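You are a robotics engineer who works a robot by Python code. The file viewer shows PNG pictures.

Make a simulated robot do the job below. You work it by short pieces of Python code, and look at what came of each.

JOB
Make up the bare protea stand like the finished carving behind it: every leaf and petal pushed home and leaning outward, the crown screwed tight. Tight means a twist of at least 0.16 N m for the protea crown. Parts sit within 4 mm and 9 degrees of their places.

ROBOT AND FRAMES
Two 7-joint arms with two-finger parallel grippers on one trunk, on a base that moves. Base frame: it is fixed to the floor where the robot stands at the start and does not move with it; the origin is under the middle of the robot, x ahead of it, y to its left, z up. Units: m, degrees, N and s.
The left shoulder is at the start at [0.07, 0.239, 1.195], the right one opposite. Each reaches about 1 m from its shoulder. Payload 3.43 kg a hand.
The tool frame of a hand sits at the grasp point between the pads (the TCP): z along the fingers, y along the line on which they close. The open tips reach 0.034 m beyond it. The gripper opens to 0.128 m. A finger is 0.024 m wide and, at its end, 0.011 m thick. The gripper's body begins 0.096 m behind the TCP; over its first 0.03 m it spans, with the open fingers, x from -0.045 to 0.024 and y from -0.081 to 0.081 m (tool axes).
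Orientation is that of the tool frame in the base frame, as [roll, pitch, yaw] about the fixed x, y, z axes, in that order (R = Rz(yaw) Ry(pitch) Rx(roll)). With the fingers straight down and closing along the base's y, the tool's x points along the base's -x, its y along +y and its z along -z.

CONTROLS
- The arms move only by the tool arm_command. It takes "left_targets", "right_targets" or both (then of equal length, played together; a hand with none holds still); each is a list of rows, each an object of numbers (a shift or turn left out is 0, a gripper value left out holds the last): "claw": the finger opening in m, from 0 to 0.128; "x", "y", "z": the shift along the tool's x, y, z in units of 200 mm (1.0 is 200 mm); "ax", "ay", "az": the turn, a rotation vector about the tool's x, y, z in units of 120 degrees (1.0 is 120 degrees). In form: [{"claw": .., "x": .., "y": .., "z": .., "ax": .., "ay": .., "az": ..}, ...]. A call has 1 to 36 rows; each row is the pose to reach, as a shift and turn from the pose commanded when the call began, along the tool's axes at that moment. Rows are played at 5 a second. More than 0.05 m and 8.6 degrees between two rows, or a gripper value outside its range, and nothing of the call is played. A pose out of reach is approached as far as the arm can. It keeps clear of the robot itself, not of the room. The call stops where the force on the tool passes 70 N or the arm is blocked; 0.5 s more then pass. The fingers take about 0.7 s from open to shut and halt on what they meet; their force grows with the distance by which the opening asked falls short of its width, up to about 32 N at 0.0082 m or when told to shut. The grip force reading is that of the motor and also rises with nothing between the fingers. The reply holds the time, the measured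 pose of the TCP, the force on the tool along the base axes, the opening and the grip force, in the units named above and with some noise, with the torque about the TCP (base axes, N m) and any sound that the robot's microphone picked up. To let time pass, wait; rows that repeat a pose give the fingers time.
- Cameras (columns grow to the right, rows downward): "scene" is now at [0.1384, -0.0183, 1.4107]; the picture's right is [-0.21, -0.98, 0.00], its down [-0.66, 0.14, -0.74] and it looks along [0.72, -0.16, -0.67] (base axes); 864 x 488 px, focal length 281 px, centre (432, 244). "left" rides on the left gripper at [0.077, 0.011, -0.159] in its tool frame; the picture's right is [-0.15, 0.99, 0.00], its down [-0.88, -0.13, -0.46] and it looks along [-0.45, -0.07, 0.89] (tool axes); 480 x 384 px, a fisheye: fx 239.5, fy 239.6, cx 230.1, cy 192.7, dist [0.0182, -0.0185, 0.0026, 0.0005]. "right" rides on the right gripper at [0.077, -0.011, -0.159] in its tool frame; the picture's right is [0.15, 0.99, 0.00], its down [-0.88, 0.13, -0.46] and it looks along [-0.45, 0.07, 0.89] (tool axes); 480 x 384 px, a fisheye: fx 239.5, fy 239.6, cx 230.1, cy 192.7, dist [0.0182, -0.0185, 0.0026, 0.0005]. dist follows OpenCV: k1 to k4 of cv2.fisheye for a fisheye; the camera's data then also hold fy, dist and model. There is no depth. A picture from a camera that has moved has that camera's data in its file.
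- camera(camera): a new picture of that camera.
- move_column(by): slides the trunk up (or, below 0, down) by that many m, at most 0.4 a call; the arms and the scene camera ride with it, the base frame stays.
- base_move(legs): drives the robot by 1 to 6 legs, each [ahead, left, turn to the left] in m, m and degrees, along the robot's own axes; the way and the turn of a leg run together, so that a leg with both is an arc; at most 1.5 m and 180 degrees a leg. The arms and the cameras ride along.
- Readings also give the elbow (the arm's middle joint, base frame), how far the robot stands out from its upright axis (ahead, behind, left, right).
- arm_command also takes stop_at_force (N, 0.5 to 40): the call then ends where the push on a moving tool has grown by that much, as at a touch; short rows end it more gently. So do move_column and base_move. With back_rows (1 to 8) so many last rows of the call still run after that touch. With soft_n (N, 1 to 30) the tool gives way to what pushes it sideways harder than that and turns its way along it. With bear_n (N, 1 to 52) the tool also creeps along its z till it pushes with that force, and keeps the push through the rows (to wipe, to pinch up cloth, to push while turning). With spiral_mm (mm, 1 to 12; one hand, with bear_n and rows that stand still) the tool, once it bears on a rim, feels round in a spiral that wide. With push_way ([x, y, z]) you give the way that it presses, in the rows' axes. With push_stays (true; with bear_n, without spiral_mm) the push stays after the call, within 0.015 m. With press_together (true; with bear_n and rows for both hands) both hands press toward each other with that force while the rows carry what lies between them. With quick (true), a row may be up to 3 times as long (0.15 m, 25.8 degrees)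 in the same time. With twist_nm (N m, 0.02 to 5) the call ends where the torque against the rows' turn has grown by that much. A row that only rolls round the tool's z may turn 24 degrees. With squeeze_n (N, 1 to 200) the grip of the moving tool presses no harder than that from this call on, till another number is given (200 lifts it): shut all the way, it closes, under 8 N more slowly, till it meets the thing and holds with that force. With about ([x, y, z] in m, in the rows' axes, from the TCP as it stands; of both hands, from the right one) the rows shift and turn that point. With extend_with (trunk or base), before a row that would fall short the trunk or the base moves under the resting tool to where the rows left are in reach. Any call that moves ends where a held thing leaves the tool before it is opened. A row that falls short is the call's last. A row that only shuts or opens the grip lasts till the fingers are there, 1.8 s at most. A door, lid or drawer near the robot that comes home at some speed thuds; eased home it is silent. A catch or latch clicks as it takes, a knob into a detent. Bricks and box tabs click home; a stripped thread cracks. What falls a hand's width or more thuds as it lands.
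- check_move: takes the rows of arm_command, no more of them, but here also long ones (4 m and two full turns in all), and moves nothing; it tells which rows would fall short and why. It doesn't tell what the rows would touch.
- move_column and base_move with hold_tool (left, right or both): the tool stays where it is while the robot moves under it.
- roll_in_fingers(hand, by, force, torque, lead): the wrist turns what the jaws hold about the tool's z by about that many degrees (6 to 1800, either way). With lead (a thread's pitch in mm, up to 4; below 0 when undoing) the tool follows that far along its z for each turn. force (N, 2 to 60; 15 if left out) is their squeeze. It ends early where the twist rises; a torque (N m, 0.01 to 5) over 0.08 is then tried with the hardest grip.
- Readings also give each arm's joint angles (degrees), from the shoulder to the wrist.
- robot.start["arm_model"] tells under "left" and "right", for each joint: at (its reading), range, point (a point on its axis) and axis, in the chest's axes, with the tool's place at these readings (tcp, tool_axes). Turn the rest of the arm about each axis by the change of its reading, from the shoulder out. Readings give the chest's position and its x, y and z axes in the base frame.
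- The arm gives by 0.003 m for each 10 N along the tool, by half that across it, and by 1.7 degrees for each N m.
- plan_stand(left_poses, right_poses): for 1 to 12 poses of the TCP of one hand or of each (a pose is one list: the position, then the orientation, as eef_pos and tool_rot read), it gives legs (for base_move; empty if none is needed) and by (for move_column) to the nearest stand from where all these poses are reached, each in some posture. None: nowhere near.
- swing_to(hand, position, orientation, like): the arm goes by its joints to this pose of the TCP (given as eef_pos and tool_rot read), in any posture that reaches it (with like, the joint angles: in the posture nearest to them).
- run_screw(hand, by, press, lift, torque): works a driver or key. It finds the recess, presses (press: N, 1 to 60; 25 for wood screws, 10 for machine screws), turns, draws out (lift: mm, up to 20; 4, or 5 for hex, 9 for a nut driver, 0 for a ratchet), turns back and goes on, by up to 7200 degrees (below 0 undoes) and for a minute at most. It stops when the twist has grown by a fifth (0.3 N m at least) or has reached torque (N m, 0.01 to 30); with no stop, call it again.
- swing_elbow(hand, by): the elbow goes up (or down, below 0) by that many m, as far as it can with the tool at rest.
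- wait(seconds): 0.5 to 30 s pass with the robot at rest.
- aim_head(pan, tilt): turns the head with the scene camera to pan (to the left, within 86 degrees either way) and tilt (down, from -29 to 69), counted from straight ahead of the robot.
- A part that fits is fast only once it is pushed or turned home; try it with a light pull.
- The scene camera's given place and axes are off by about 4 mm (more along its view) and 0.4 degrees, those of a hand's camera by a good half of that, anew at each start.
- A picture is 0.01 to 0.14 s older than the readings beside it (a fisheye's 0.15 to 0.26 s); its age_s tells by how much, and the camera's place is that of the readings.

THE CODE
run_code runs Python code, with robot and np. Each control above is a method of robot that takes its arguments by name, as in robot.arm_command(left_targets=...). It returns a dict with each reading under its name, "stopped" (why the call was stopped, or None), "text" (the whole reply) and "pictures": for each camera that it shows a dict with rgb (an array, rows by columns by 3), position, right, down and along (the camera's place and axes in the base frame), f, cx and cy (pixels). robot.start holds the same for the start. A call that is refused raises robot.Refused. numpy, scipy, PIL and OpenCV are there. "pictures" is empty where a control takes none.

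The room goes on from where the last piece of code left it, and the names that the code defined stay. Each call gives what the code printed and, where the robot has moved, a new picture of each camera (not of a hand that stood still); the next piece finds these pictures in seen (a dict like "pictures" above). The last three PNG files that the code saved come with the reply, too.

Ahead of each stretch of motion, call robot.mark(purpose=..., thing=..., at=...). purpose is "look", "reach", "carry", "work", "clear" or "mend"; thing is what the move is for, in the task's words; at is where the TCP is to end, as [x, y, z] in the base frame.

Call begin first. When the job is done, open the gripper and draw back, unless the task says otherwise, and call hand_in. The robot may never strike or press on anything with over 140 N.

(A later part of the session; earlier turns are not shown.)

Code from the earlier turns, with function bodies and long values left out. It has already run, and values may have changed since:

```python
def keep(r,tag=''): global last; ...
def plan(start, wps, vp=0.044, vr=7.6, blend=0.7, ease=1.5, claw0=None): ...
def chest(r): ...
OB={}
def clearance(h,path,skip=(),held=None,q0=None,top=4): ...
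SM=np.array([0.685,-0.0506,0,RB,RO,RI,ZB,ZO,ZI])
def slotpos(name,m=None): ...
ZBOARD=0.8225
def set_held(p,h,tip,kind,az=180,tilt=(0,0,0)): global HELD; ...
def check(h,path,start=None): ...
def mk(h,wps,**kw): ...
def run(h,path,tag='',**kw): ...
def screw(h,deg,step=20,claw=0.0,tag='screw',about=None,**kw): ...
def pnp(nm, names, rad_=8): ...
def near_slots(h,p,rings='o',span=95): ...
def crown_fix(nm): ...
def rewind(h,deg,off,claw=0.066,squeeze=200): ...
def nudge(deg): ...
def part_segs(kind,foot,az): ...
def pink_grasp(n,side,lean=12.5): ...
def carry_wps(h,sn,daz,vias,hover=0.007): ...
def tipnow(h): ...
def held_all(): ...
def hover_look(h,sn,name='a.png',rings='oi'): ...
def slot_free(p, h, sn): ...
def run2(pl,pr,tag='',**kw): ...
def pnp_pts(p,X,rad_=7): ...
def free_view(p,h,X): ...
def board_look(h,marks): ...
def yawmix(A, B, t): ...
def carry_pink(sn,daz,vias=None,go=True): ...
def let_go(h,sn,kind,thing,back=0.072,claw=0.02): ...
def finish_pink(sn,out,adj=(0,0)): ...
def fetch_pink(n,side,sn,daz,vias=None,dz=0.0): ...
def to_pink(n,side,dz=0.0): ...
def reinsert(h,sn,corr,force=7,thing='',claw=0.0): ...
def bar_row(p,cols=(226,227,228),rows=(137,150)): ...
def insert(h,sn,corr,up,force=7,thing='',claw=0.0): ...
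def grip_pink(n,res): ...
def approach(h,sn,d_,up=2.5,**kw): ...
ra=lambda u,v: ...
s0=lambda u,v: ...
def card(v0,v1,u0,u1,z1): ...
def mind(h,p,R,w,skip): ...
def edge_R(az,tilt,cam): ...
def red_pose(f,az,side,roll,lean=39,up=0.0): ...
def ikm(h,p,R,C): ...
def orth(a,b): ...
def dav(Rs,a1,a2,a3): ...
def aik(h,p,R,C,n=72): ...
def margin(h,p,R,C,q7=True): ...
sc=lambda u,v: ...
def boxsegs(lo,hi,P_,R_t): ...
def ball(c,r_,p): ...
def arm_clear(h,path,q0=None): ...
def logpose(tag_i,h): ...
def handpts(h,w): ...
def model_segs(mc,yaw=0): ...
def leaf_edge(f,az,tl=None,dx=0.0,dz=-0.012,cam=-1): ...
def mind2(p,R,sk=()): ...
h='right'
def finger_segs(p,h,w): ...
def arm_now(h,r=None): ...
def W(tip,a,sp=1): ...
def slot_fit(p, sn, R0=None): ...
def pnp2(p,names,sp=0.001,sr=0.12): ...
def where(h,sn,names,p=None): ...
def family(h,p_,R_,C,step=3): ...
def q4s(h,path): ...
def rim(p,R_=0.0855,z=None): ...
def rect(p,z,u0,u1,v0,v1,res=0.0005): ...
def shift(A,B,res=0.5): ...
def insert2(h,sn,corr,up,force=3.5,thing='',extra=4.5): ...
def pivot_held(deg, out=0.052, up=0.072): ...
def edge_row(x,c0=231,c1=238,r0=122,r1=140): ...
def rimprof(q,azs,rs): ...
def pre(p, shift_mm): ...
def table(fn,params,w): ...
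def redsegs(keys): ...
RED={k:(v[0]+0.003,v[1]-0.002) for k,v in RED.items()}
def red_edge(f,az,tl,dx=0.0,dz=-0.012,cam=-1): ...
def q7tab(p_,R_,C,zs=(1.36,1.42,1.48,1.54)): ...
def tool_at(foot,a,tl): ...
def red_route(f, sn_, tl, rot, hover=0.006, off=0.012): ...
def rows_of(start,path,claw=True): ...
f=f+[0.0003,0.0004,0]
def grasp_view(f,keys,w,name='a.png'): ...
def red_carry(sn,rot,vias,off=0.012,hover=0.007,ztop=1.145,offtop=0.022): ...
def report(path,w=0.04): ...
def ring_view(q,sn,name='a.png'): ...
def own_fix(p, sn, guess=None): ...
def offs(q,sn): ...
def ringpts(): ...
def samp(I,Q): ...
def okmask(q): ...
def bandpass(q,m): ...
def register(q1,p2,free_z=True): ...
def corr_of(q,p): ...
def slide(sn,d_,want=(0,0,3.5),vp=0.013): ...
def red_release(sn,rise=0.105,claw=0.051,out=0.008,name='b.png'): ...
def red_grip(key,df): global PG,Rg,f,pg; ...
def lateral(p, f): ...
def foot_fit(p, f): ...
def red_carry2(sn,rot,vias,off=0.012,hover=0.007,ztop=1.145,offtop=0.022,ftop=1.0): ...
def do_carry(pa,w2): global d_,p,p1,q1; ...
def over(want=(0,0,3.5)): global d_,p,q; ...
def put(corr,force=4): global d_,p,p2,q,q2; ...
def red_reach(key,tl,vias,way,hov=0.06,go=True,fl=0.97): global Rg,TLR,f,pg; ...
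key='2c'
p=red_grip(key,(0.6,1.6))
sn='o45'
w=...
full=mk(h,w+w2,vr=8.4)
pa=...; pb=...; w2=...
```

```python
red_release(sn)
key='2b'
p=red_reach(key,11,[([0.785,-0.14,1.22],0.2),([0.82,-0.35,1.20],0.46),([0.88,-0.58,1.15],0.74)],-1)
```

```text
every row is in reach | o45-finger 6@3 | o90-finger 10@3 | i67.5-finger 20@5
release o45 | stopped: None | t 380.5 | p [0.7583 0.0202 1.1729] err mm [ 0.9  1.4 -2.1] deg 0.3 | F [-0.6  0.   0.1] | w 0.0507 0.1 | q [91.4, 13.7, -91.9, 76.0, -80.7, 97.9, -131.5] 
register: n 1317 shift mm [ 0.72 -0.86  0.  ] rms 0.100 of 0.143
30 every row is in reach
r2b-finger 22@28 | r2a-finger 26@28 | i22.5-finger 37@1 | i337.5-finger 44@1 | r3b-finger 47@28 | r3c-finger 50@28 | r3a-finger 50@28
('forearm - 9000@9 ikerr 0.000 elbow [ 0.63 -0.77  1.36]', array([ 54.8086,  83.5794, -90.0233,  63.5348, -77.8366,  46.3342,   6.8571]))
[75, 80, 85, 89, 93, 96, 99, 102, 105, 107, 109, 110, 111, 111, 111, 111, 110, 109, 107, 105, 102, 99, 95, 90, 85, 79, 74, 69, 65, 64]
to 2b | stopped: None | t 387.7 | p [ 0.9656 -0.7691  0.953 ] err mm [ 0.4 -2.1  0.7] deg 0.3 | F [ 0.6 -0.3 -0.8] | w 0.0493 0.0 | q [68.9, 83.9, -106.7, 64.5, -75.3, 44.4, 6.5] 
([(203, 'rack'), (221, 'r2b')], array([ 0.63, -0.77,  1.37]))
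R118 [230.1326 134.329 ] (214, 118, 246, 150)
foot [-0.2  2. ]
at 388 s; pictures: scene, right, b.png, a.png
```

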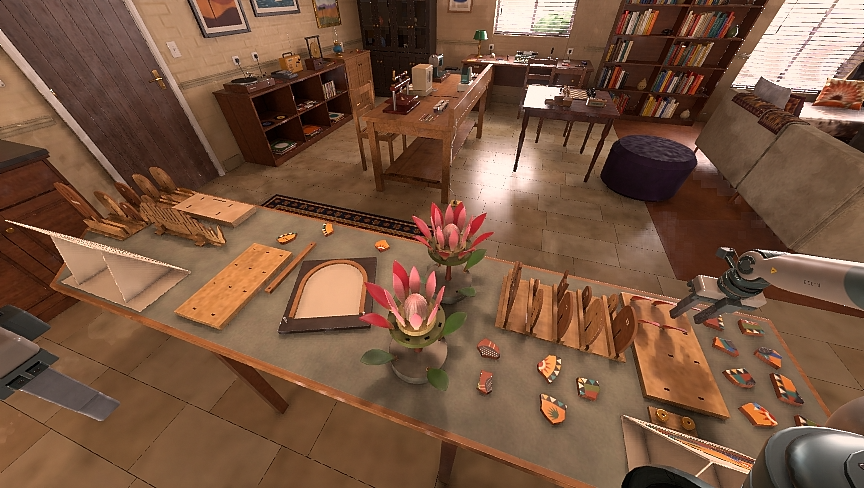

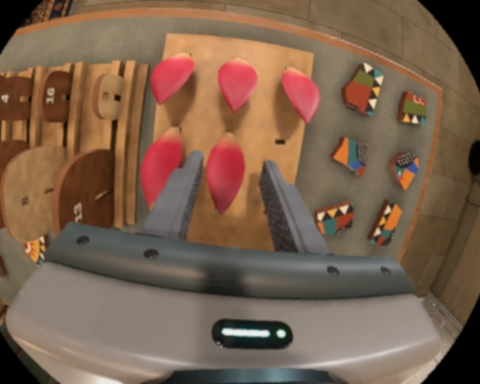

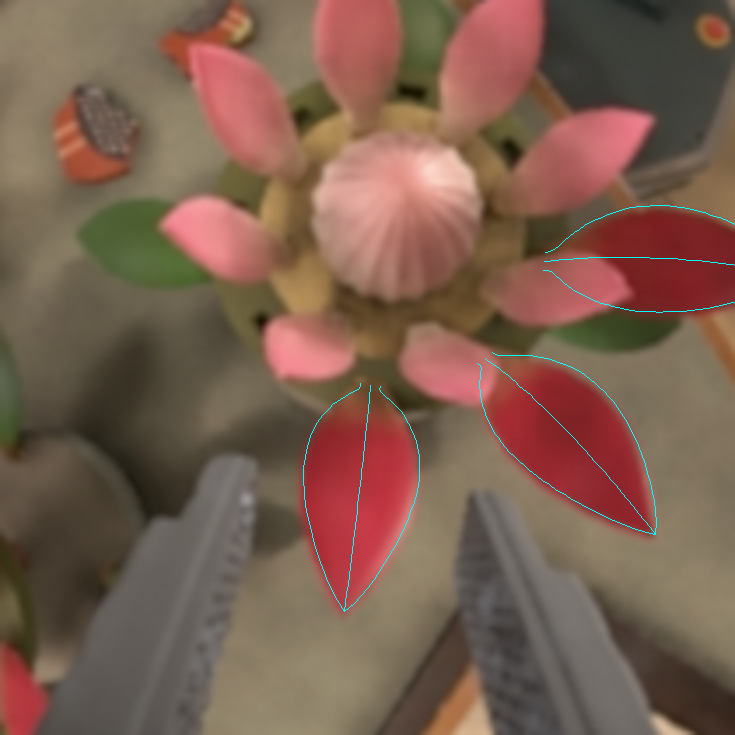

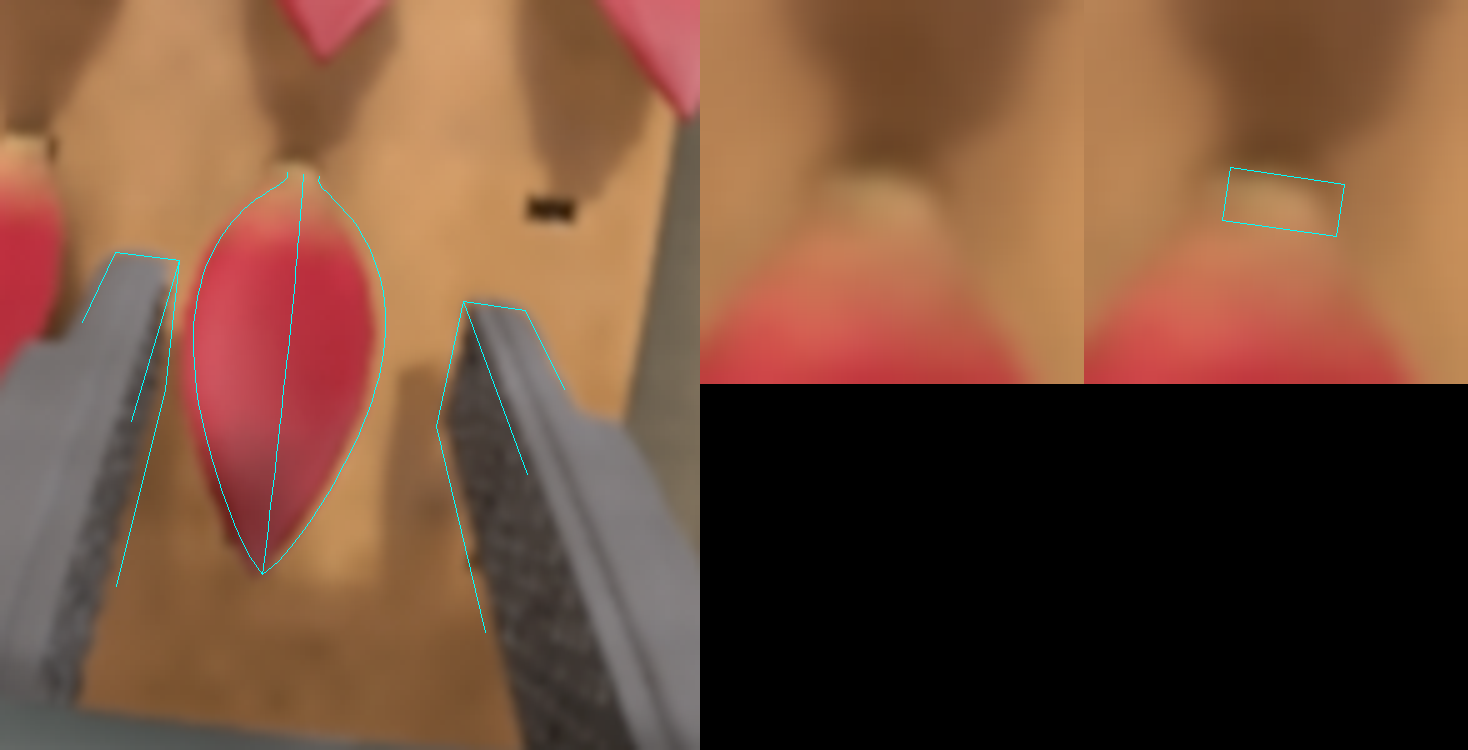

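```python
p=red_grip(key,(0.0,0.4))
```

```text
down on 2b | stopped: None | t 389.2 | p [ 0.9652 -0.766   0.8933] err mm [0.  0.6 1. ] deg 0.3 | F [ 0.6 -0.1  0.1] | w 0.0493 0.2 | q [60.3, 78.1, -107.3, 57.6, -66.7, 37.4, 1.4] 
lateral offset mm -0.6
close on 2b | stopped: None | t 390.0 | p [ 0.9653 -0.7657  0.8932] err mm [ 0.   0.2 -0.1] deg 0.1 | F [-0.2 -0.7  1.6] | w 0.0394 32.1 | q [60.4, 78.1, -107.4, 57.8, -67.1, 37.3, 2.0] 
R120 [235.047  136.6466] (219, 120, 251, 152)
foot [0.8 1. ]
at 390 s; pictures: scene, right, a.png
```

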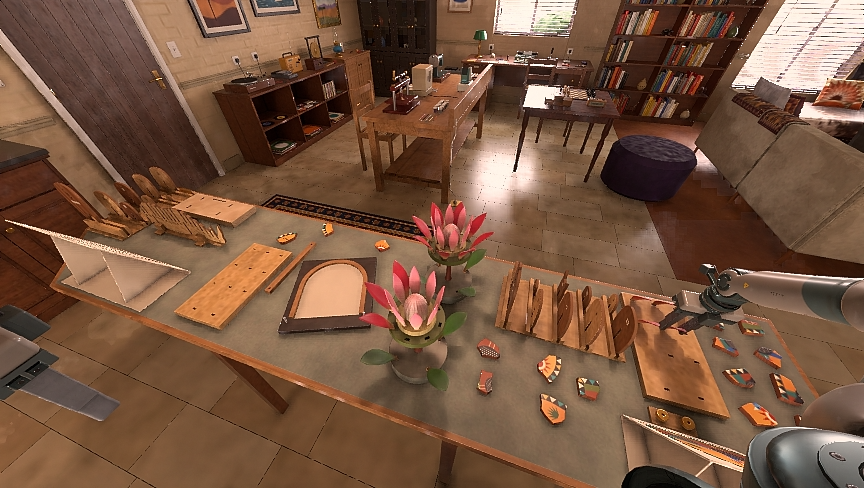

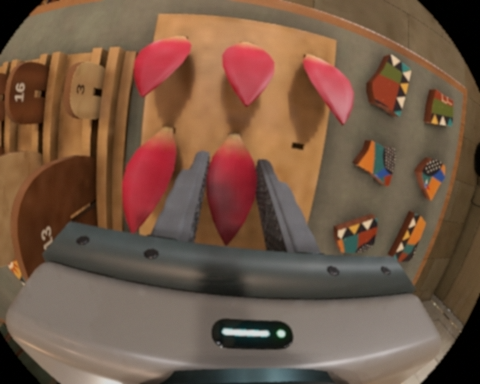

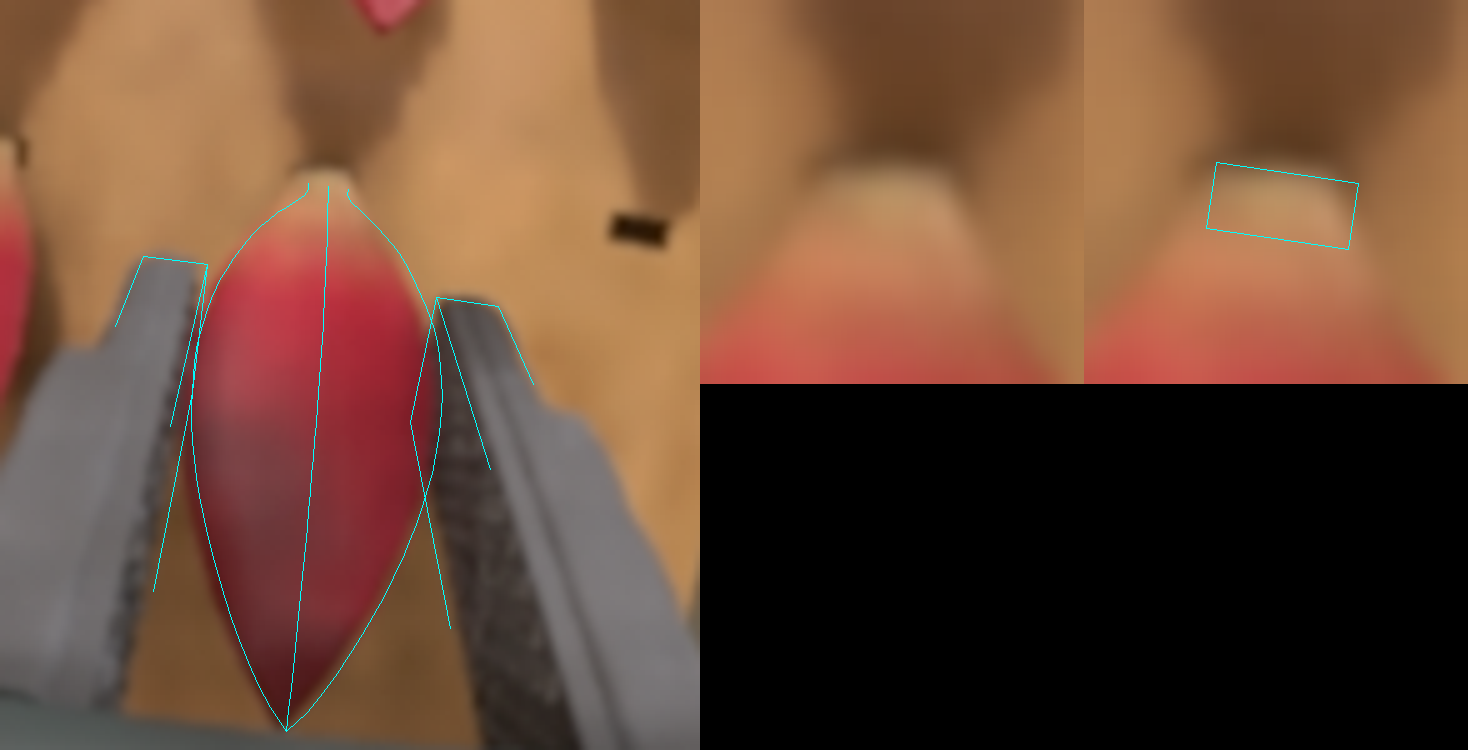

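```python
set_held(p,h,f+[0.0008,0.0009,-0.017],'red'); OB.pop('r'+key,None)
sn='o180'; az=180+SM[2]; slot=slotpos(sn)
w,w2=red_carry2(sn,0,[([-0.01,0.015,0.15],0.05),([0.915,-0.62,1.07],0.28),([0.81,-0.37,1.135],0.52),([0.70,-0.15,1.15],0.8)],ztop=1.14)
full=mk(h,w+w2,vr=8.4); print(len(full))
if report(full) and len(full)<=36: do_carry(full,None)
```

```text
in hand [ 0.0161 -0.0002  0.0921]
31
31 every row is in reach
stand-held 8@29 | i202.5-held 20@23 | i157.5-held 21@25 | o135-finger 24@29 | r2a-finger 25@1 | i247.5-held 26@21 | r3b-held 29@2
('forearm - 9000@9 ikerr 0.000 elbow [ 0.76 -0.28  1.42]', array([  93.13  ,   12.4945, -107.4168,  123.2543, -103.3961,   83.0566,  143.055 ]))
[58, 61, 65, 70, 76, 83, 90, 97, 104, 109, 115, 120, 124, 127, 130, 132, 133, 134, 134, 133, 132, 130, 129, 127, 126, 125, 125, 125, 124, 124, 124]
carry 2b | stopped: None | t 397.6 | p [ 0.5742 -0.05    1.0938] err mm [-1.6  1.  -0.9] deg 0.2 | F [ 0.1 -1.1 -0.6] | w 0.0394 32.3 | q [85.8, 14.2, -99.9, 124.4, -106.5, 92.0, 141.9] 
([(167, 'i202.5'), (170, 'i247.5')], array([ 0.76, -0.29,  1.37]))
R121 reading off by [-2.5 -0.4  0. ]
tip-slot (out,tan,up) [15.7  0.1  6. ] | tilt [0.2 0.  0. ]
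at 398 s; pictures: scene, right, a.png
```

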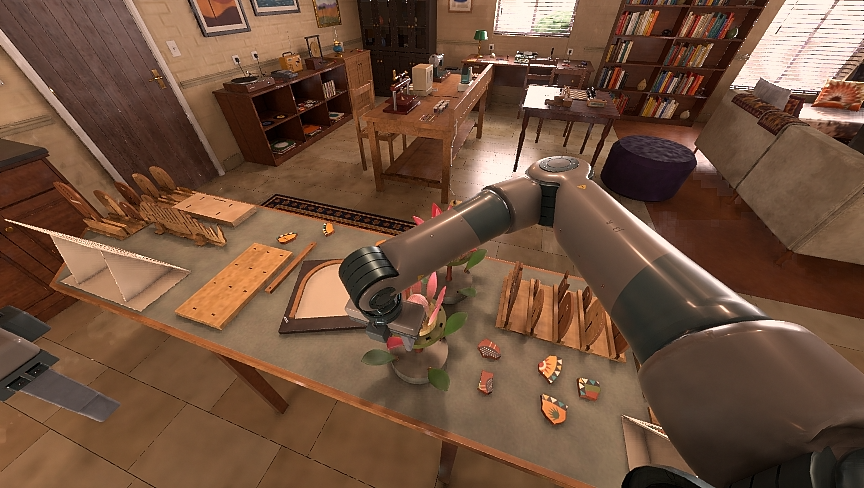

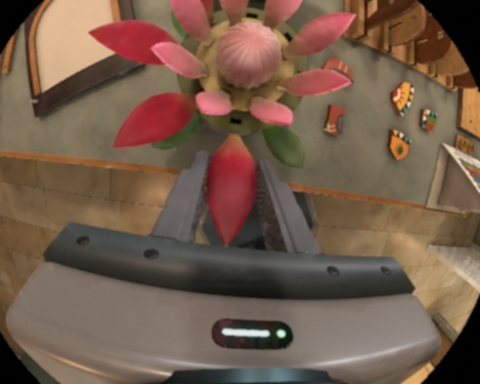

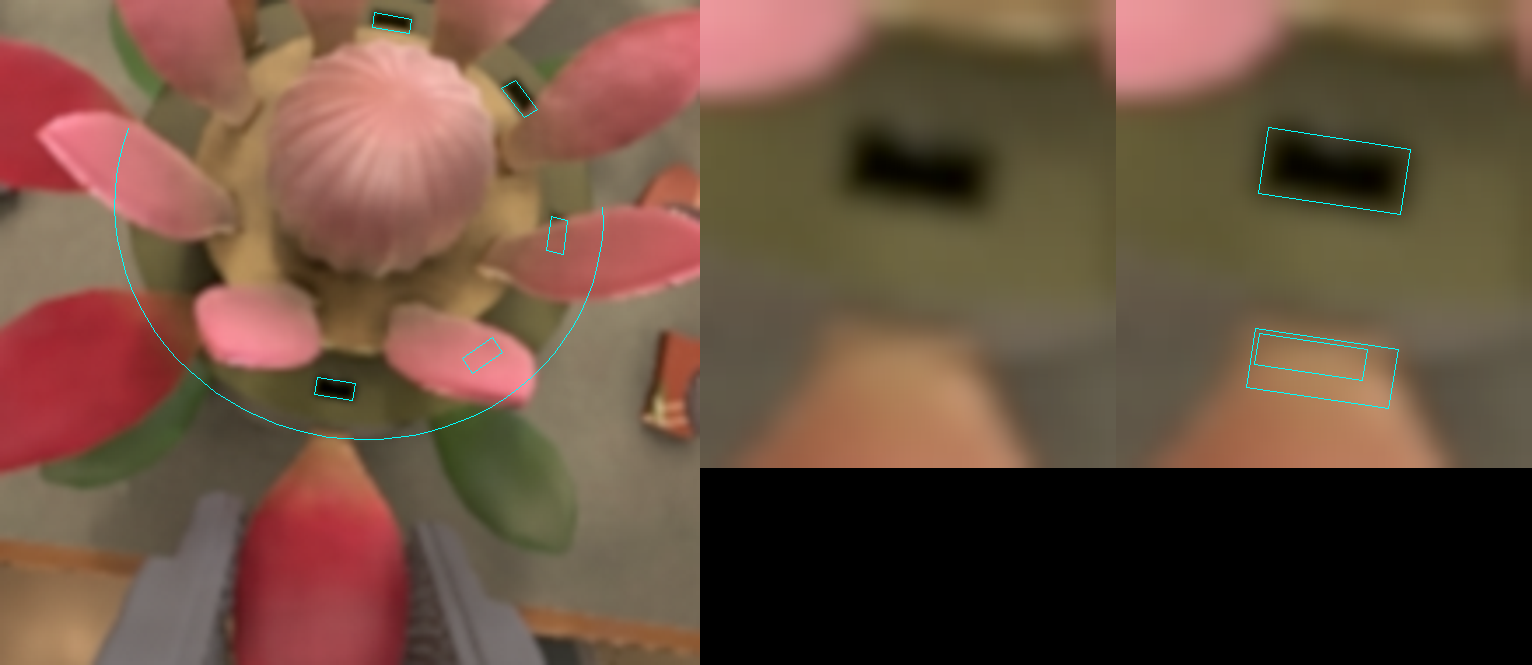

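```python
over((0.5,0.5,3.5))
```

```text
over o180 | stopped: None | t 398.7 | p [ 0.5896 -0.0527  1.0917] err mm [ 0.2 -2.1  0.4] deg 0.1 | F [ 0.5 -0.7  0.3] | w 0.0394 31.8 | q [85.8, 15.9, -100.0, 123.3, -106.8, 91.3, 139.2] 
register: n 2100 shift mm [-0.81  0.22 -0.12] rms 0.066 of 0.148
tip-slot (out,tan,up) [1.  1.4 3.9] | tilt [ 0.   0.1 -0. ]
at 399 s; pictures: scene, right, a.png
```

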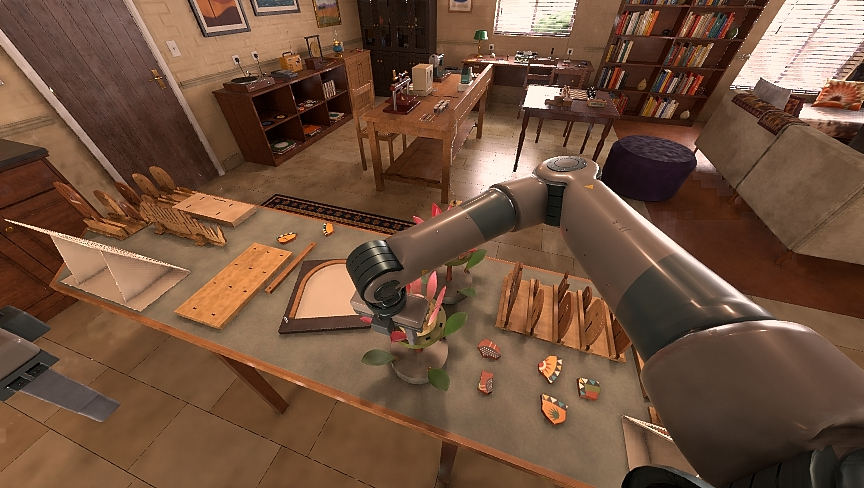

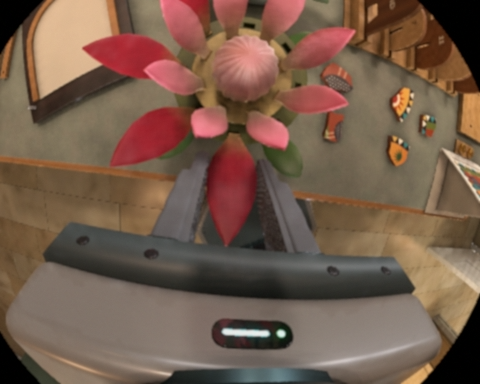

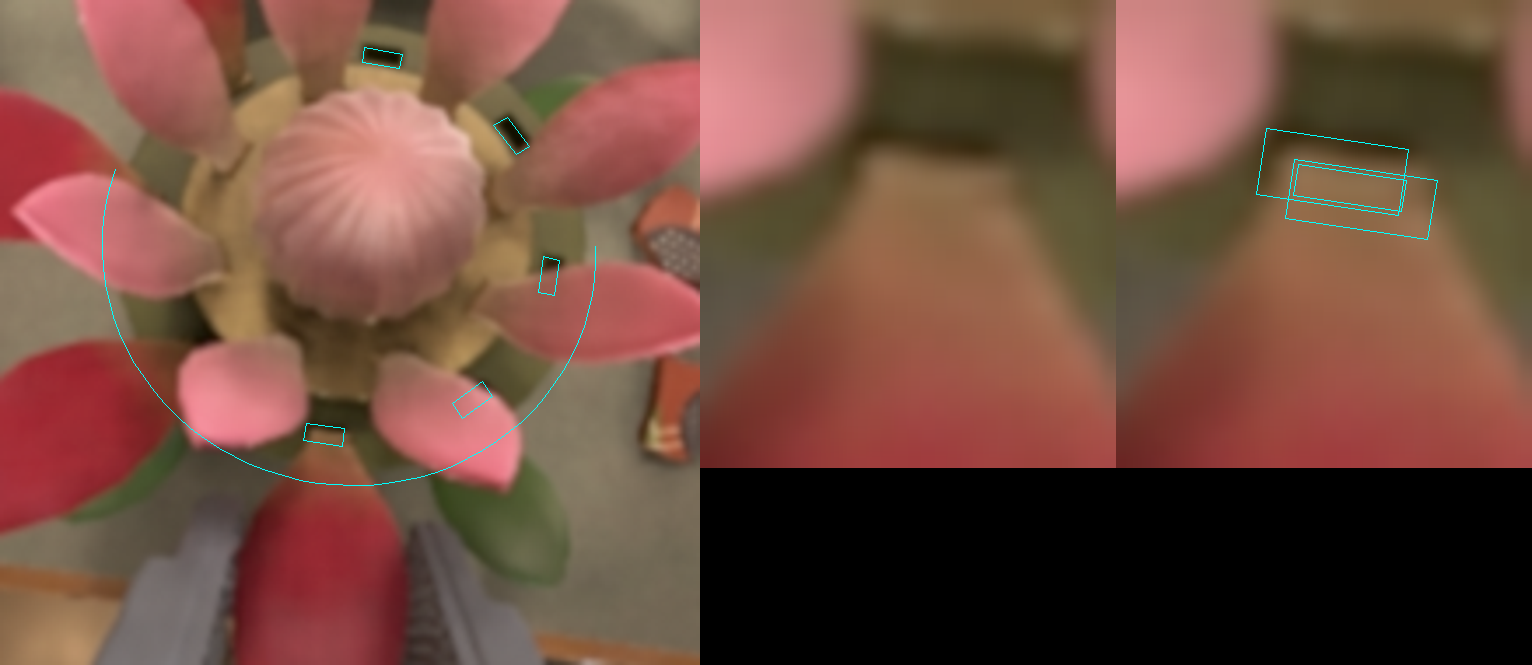

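```python
print(put((-0.7,-0.9)))
```

```text
insert o180 stopped in row 12 (right hand) of 12 | t 401.9 | tip-slot (out,tan,up) [ -3.   -0.8 -18.7] | went down 22.8 of 20.9 | F [-0.7  1.1 -0.3] | w 0.0394
register: n 2340 shift mm [ 0.08 -0.06  0.09] rms 0.070 of 0.172
tip-slot (out,tan,up) [ -0.3   0.1 -19.1] | tilt [ 0.2  0.1 -0.1]
True
at 402 s; pictures: scene, right, a.png
```

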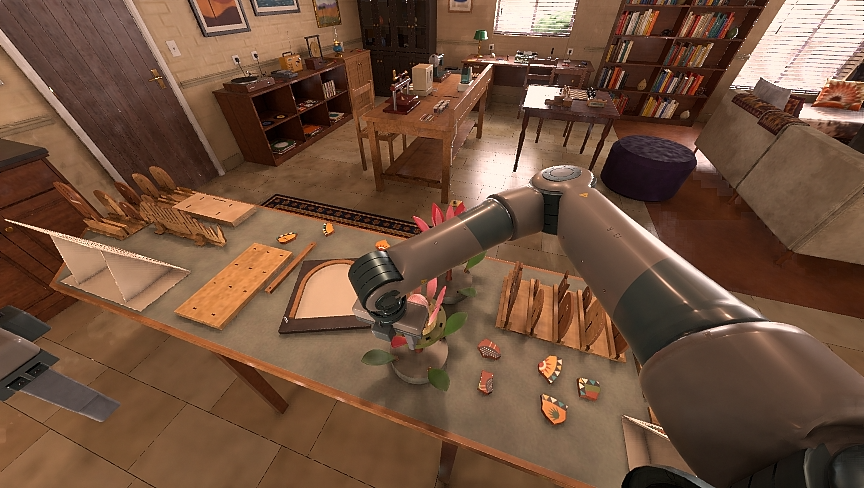

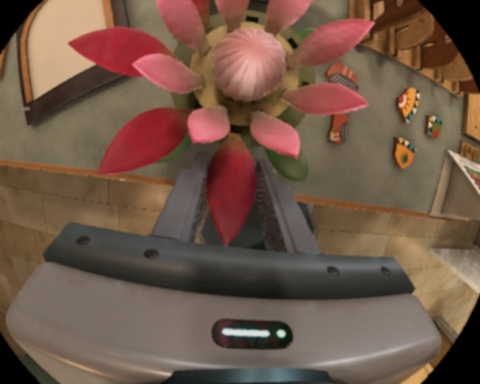

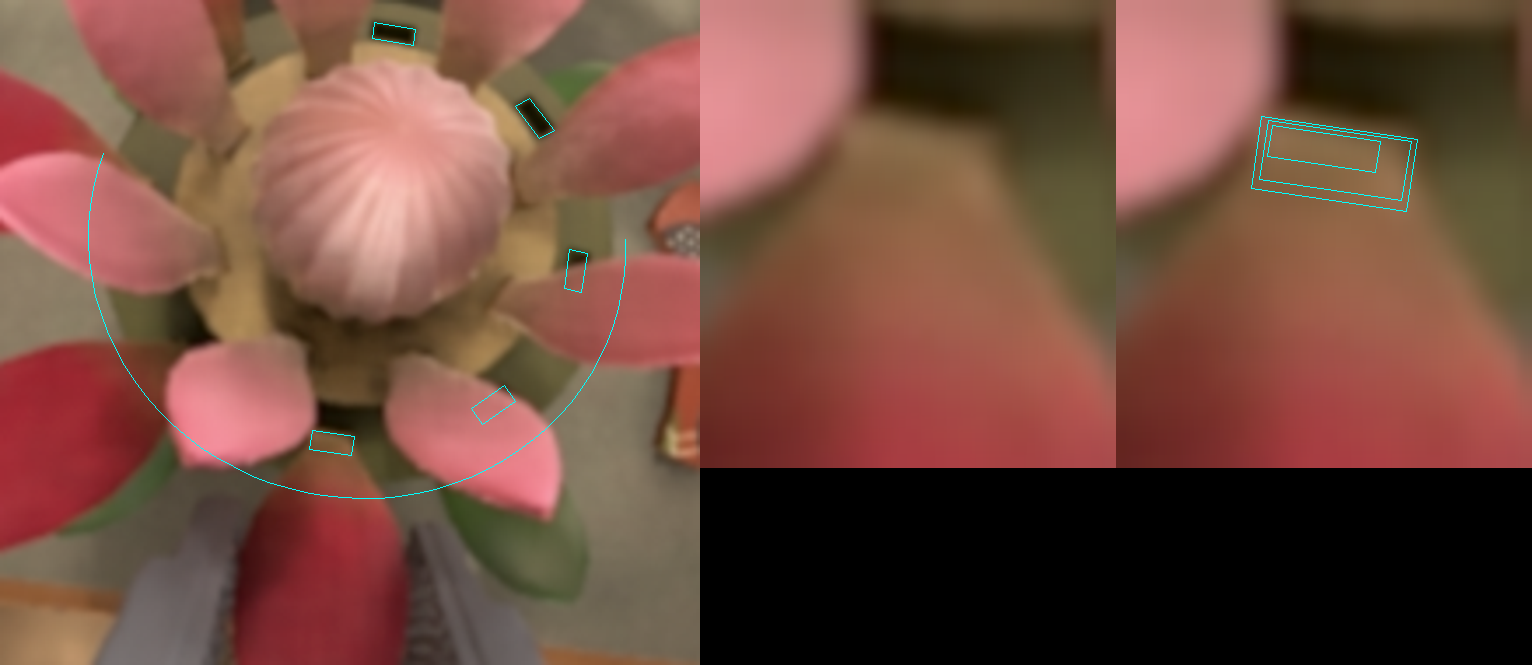

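```python
red_release(sn)
key='2a'
pg_,Rg_=red_edge(np.r_[RED[key],ZBOARD],180,8); print(clearance(h,[(pg_,Rg_,0.049)],skip=('r2a',),top=4))
p=red_reach(key,8,[([0.68,-0.15,1.205],0.2),([0.79,-0.36,1.19],0.46),([0.885,-0.57,1.14],0.74)],0)
```

```text
every row is in reach | o180-finger 5@1 | o135-finger 10@3 | i202.5-finger 22@5
release o180 | stopped: None | t 404.1 | p [ 0.5817 -0.0502  1.1734] err mm [-0.9 -0.1 -0.5] deg 0.2 | F [0.3 0.3 0.9] | w 0.0504 0.0 | q [92.3, 15.4, -92.4, 125.1, -96.3, 95.8, 140.0] 
register: n 1244 shift mm [ 1. -0.  0.] rms 0.099 of 0.182
rack-body 20@1 | rack-finger 34@1 | boardR-finger 35@1 | table-finger 46@1
22 every row is in reach
r2a-finger 22@20 | rack-finger 26@16 | i202.5-finger 44@1 | i247.5-finger 45@1 | rack-body 46@20 | r3a-finger 48@20 | r3b-finger 51@20
('forearm - 9000@9 ikerr 0.000 elbow [ 0.65 -0.75  1.36]', array([ 59.5447,  80.8025, -91.5899,  69.4046, -85.5045,  51.166 ,  18.2625]))
[125, 127, 128, 129, 130, 132, 132, 131, 130, 128, 125, 121, 117, 113, 107, 101, 95, 88, 81, 75, 71, 70]
to 2a | stopped: None | t 409.7 | p [ 0.9674 -0.7006  0.9542] err mm [1.6 0.4 1.8] deg 0.1 | F [-0.1 -1.2 -0.3] | w 0.049 0.0 | q [70.2, 81.0, -105.1, 70.3, -83.2, 48.9, 18.7] 
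([(166, 'rack'), (223, 'r2a')], array([ 0.65, -0.75,  1.37]))
R125 [232.8378 130.7619] (216, 114, 248, 146)
foot [-0.1  3.8]
at 410 s; pictures: scene, right, b.png, a.png
```

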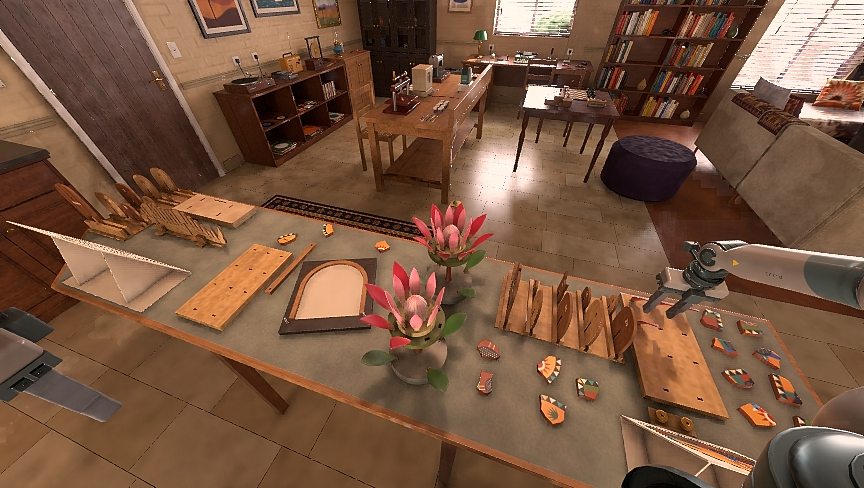

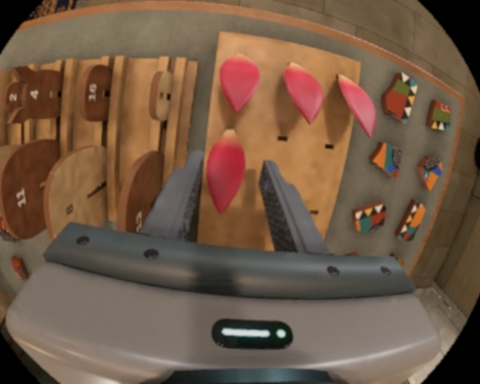

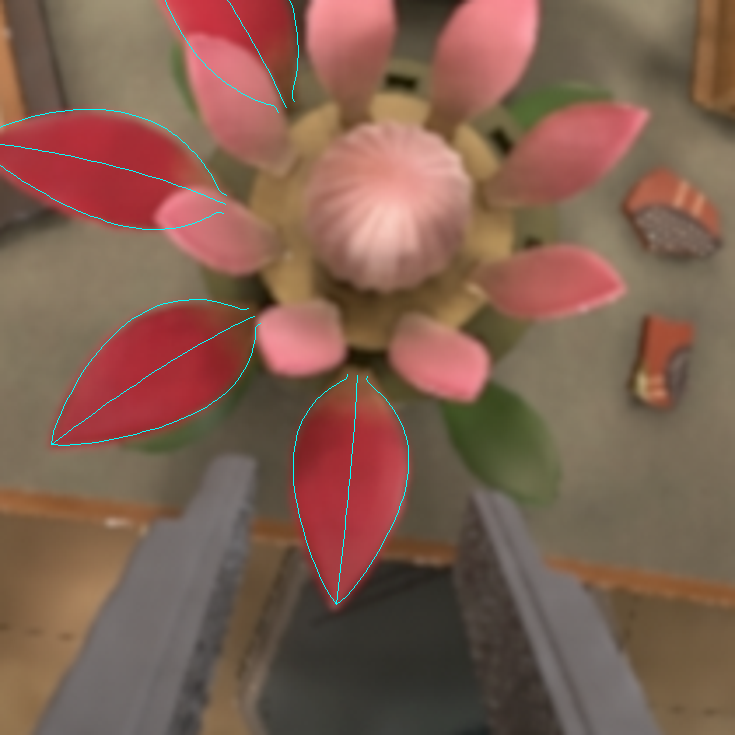

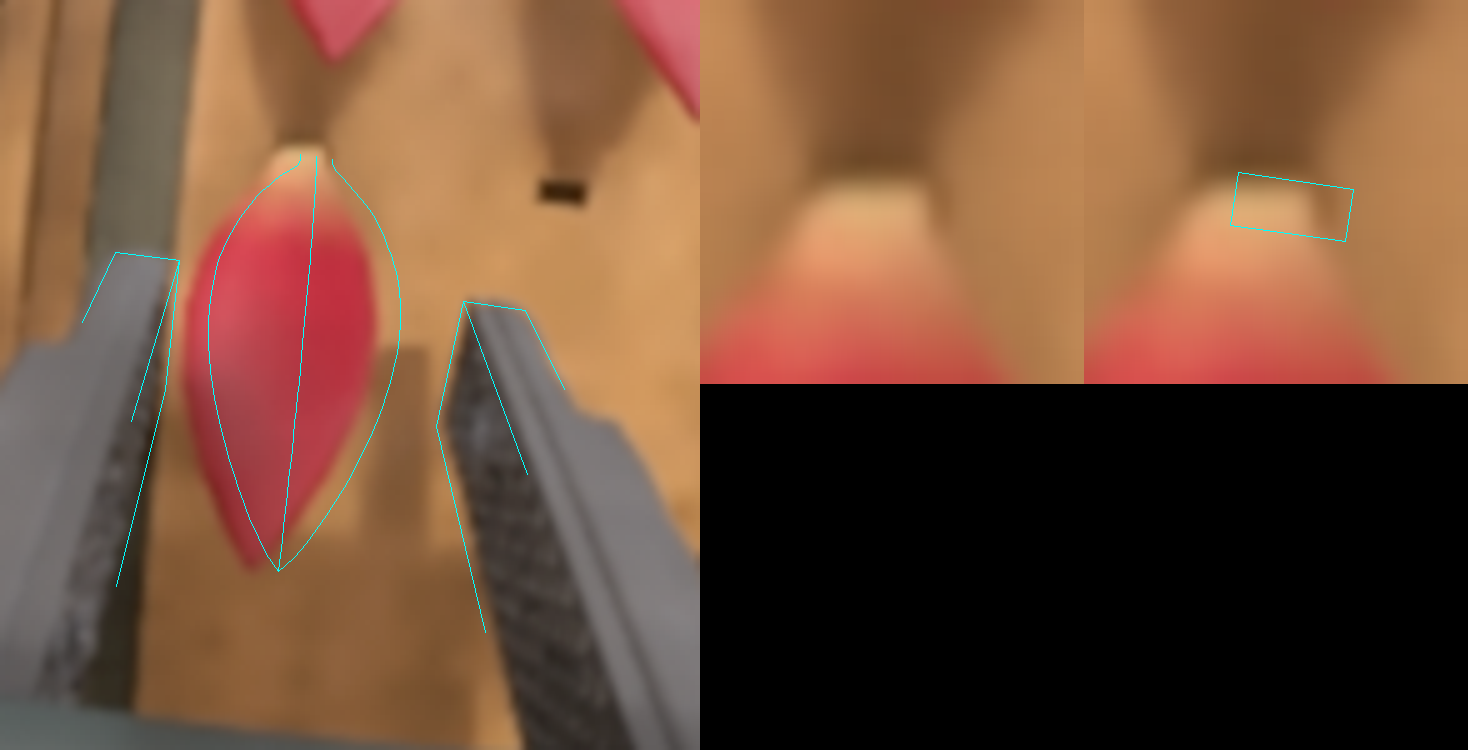

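```python
print(chest(last)[0]); p=red_grip(key,(0.0,3.2))
```

```text
[ 0.1863 -0.2618  1.4116]
down on 2a | stopped: None | t 411.2 | p [ 0.9641 -0.6978  0.8914] err mm [-1.8  0.  -1. ] deg 0.1 | F [-0.2  1.1  0.3] | w 0.049 0.0 | q [62.4, 75.5, -105.7, 63.6, -77.8, 41.5, 15.6] 
lateral offset mm -0.3
close on 2a | stopped: None | t 411.9 | p [ 0.9643 -0.6976  0.8913] err mm [ 0.3  0.2 -0.1] deg 0.2 | F [ 0.9 -0.2  1.5] | w 0.0394 32.0 | q [62.3, 75.4, -105.6, 63.4, -77.5, 41.6, 15.2] 
R127 [235.8185 132.9886] (219, 116, 251, 148)
foot [-1.8  0.2]
at 412 s; pictures: scene, right, a.png
```

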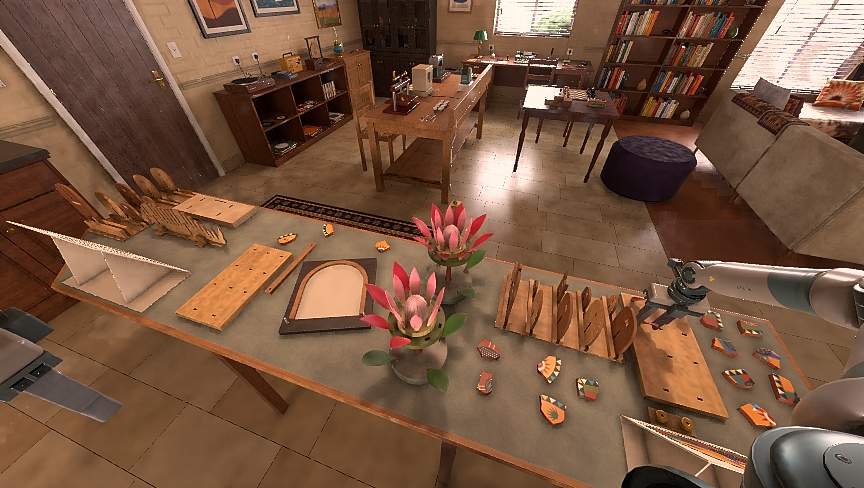

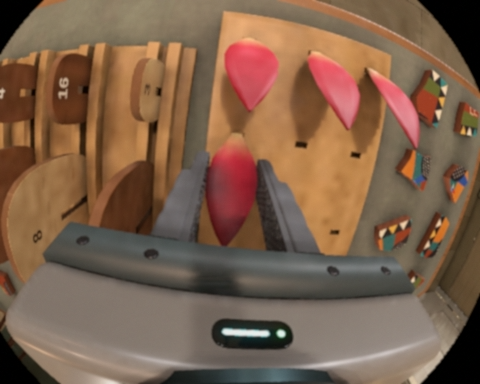

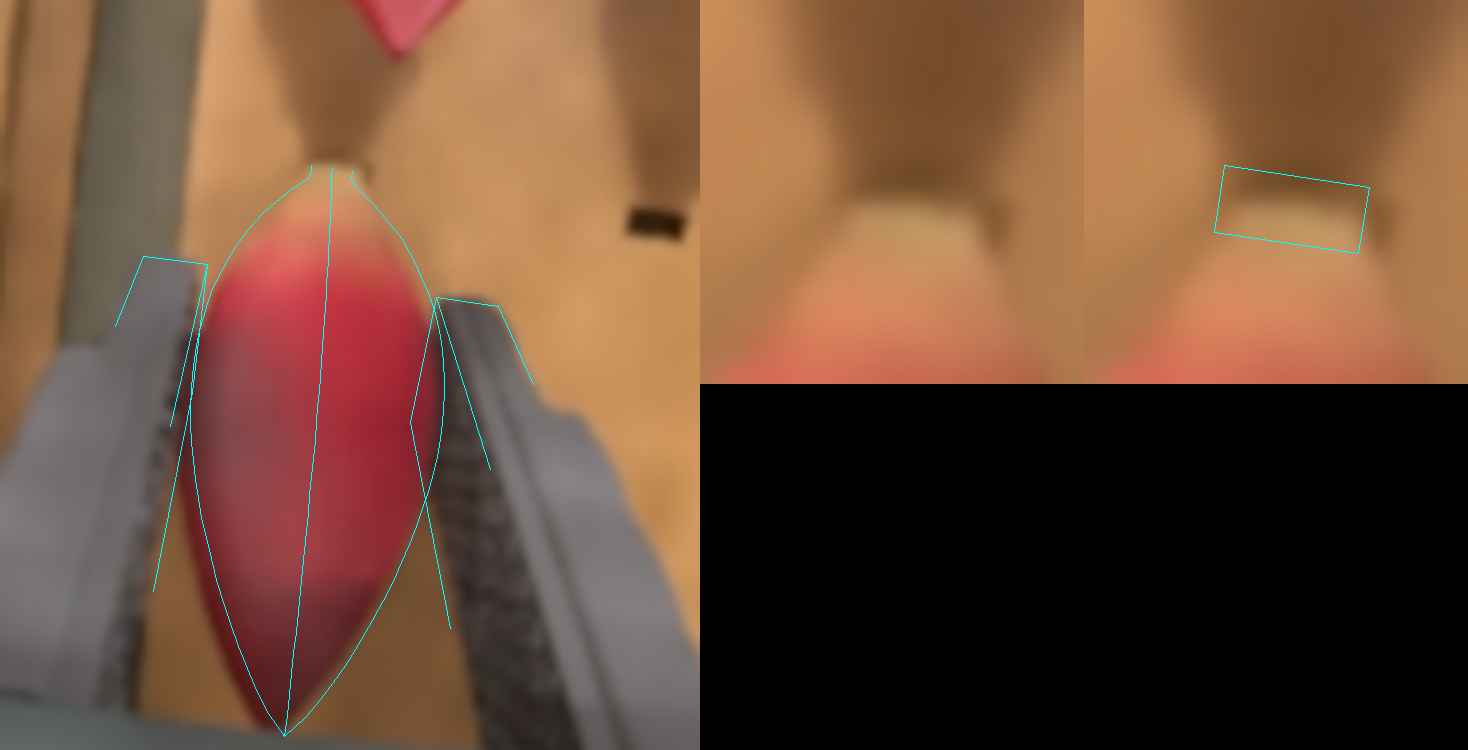

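```python
set_held(p,h,f+[-0.0017,-0.0003,-0.017],'red',tilt=(0.8,0,0)); OB.pop('r'+key,None)
sn='o225'; az=225+SM[2]; slot=slotpos(sn)
w,w2=red_carry2(sn,45,[([-0.005,0.005,0.16],0.0),([0.92,-0.58,1.075],0.2),([0.80,-0.36,1.12],0.55),([0.69,-0.18,1.13],0.9)],ztop=1.11)
full=mk(h,w+w2,vr=8.4); print(len(full))
if report(full) and len(full)<=36: do_carry(full,None)
```

```text
in hand [0.0191 0.001  0.0891]
27
27 every row is in reach
stand-held 8@25 | i247.5-held 21@21 | i202.5-held 22@22 | o180-finger 23@25 | r3a-held 30@2 | i202.5-finger 31@22 | i247.5-finger 31@22
('forearm - 9000@9 ikerr 0.000 elbow [ 0.79 -0.42  1.38]', array([  85.6727,   31.7553, -101.5351,  133.1923, -109.9911,   81.4569,   89.4517]))
[65, 67, 71, 74, 78, 84, 91, 97, 103, 109, 114, 119, 123, 127, 130, 133, 135, 136, 136, 136, 137, 136, 136, 135, 135, 134, 134]
carry 2a | stopped: None | t 418.8 | p [ 0.6099 -0.1266  1.0945] err mm [ 1.3 -0.4  1.5] deg 0.3 | F [-0.5 -0.1  0.1] | w 0.0394 31.8 | q [83.9, 32.4, -98.4, 134.6, -110.2, 84.3, 89.7] 
([(175, 'i202.5'), (175, 'i247.5')], array([ 0.79, -0.42,  1.36]))
R128 reading off by [-2.4 -1.1  0. ]
tip-slot (out,tan,up) [13.1  0.3  8.4] | tilt [-0.1  0.3 -0.2]
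at 419 s; pictures: scene, right, a.png
```

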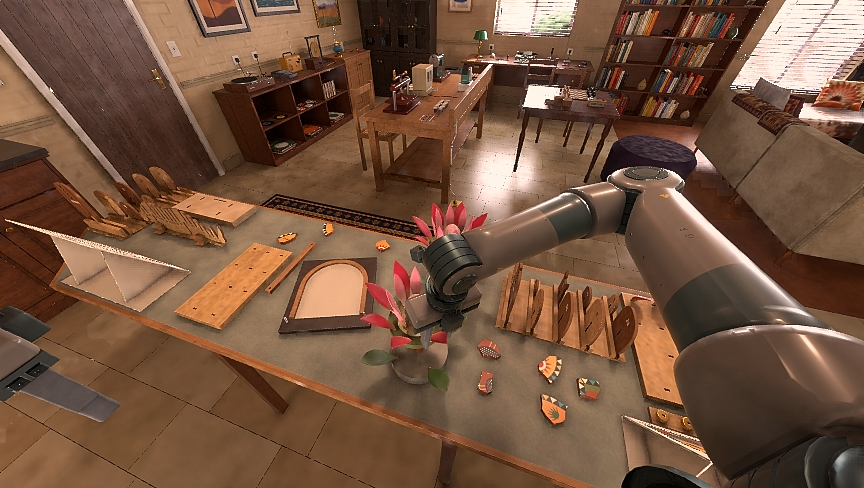

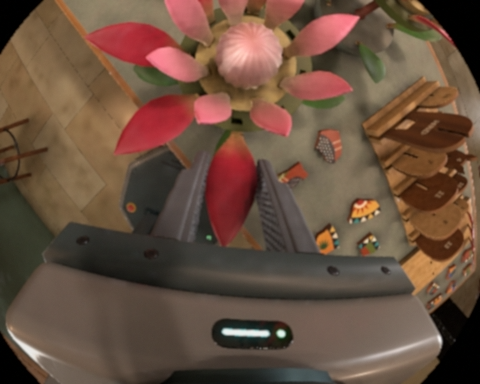

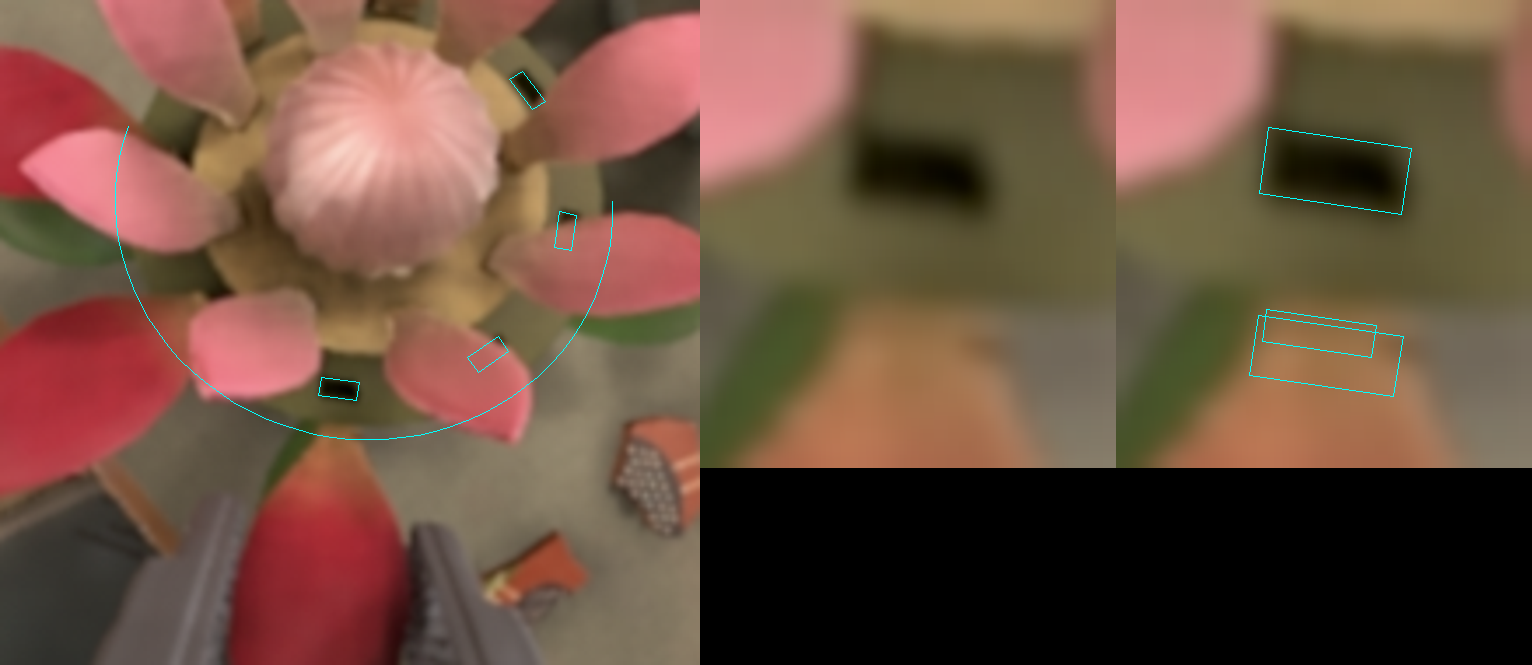

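```python
over((0.2,-1.2,3.5))
```

```text
over o225 | stopped: None | t 420.0 | p [ 0.6181 -0.1169  1.0881] err mm [ 0.  -0.5 -1.5] deg 0.3 | F [-0.4 -0.1  0.4] | w 0.0394 31.9 | q [83.5, 31.9, -98.4, 132.3, -110.3, 83.8, 88.0] 
register: n 2105 shift mm [-0.    0.27  0.19] rms 0.045 of 0.127
tip-slot (out,tan,up) [ 1.1 -1.1  2.8] | tilt [ 0.   0.2 -0.2]
at 420 s; pictures: scene, right, a.png
```

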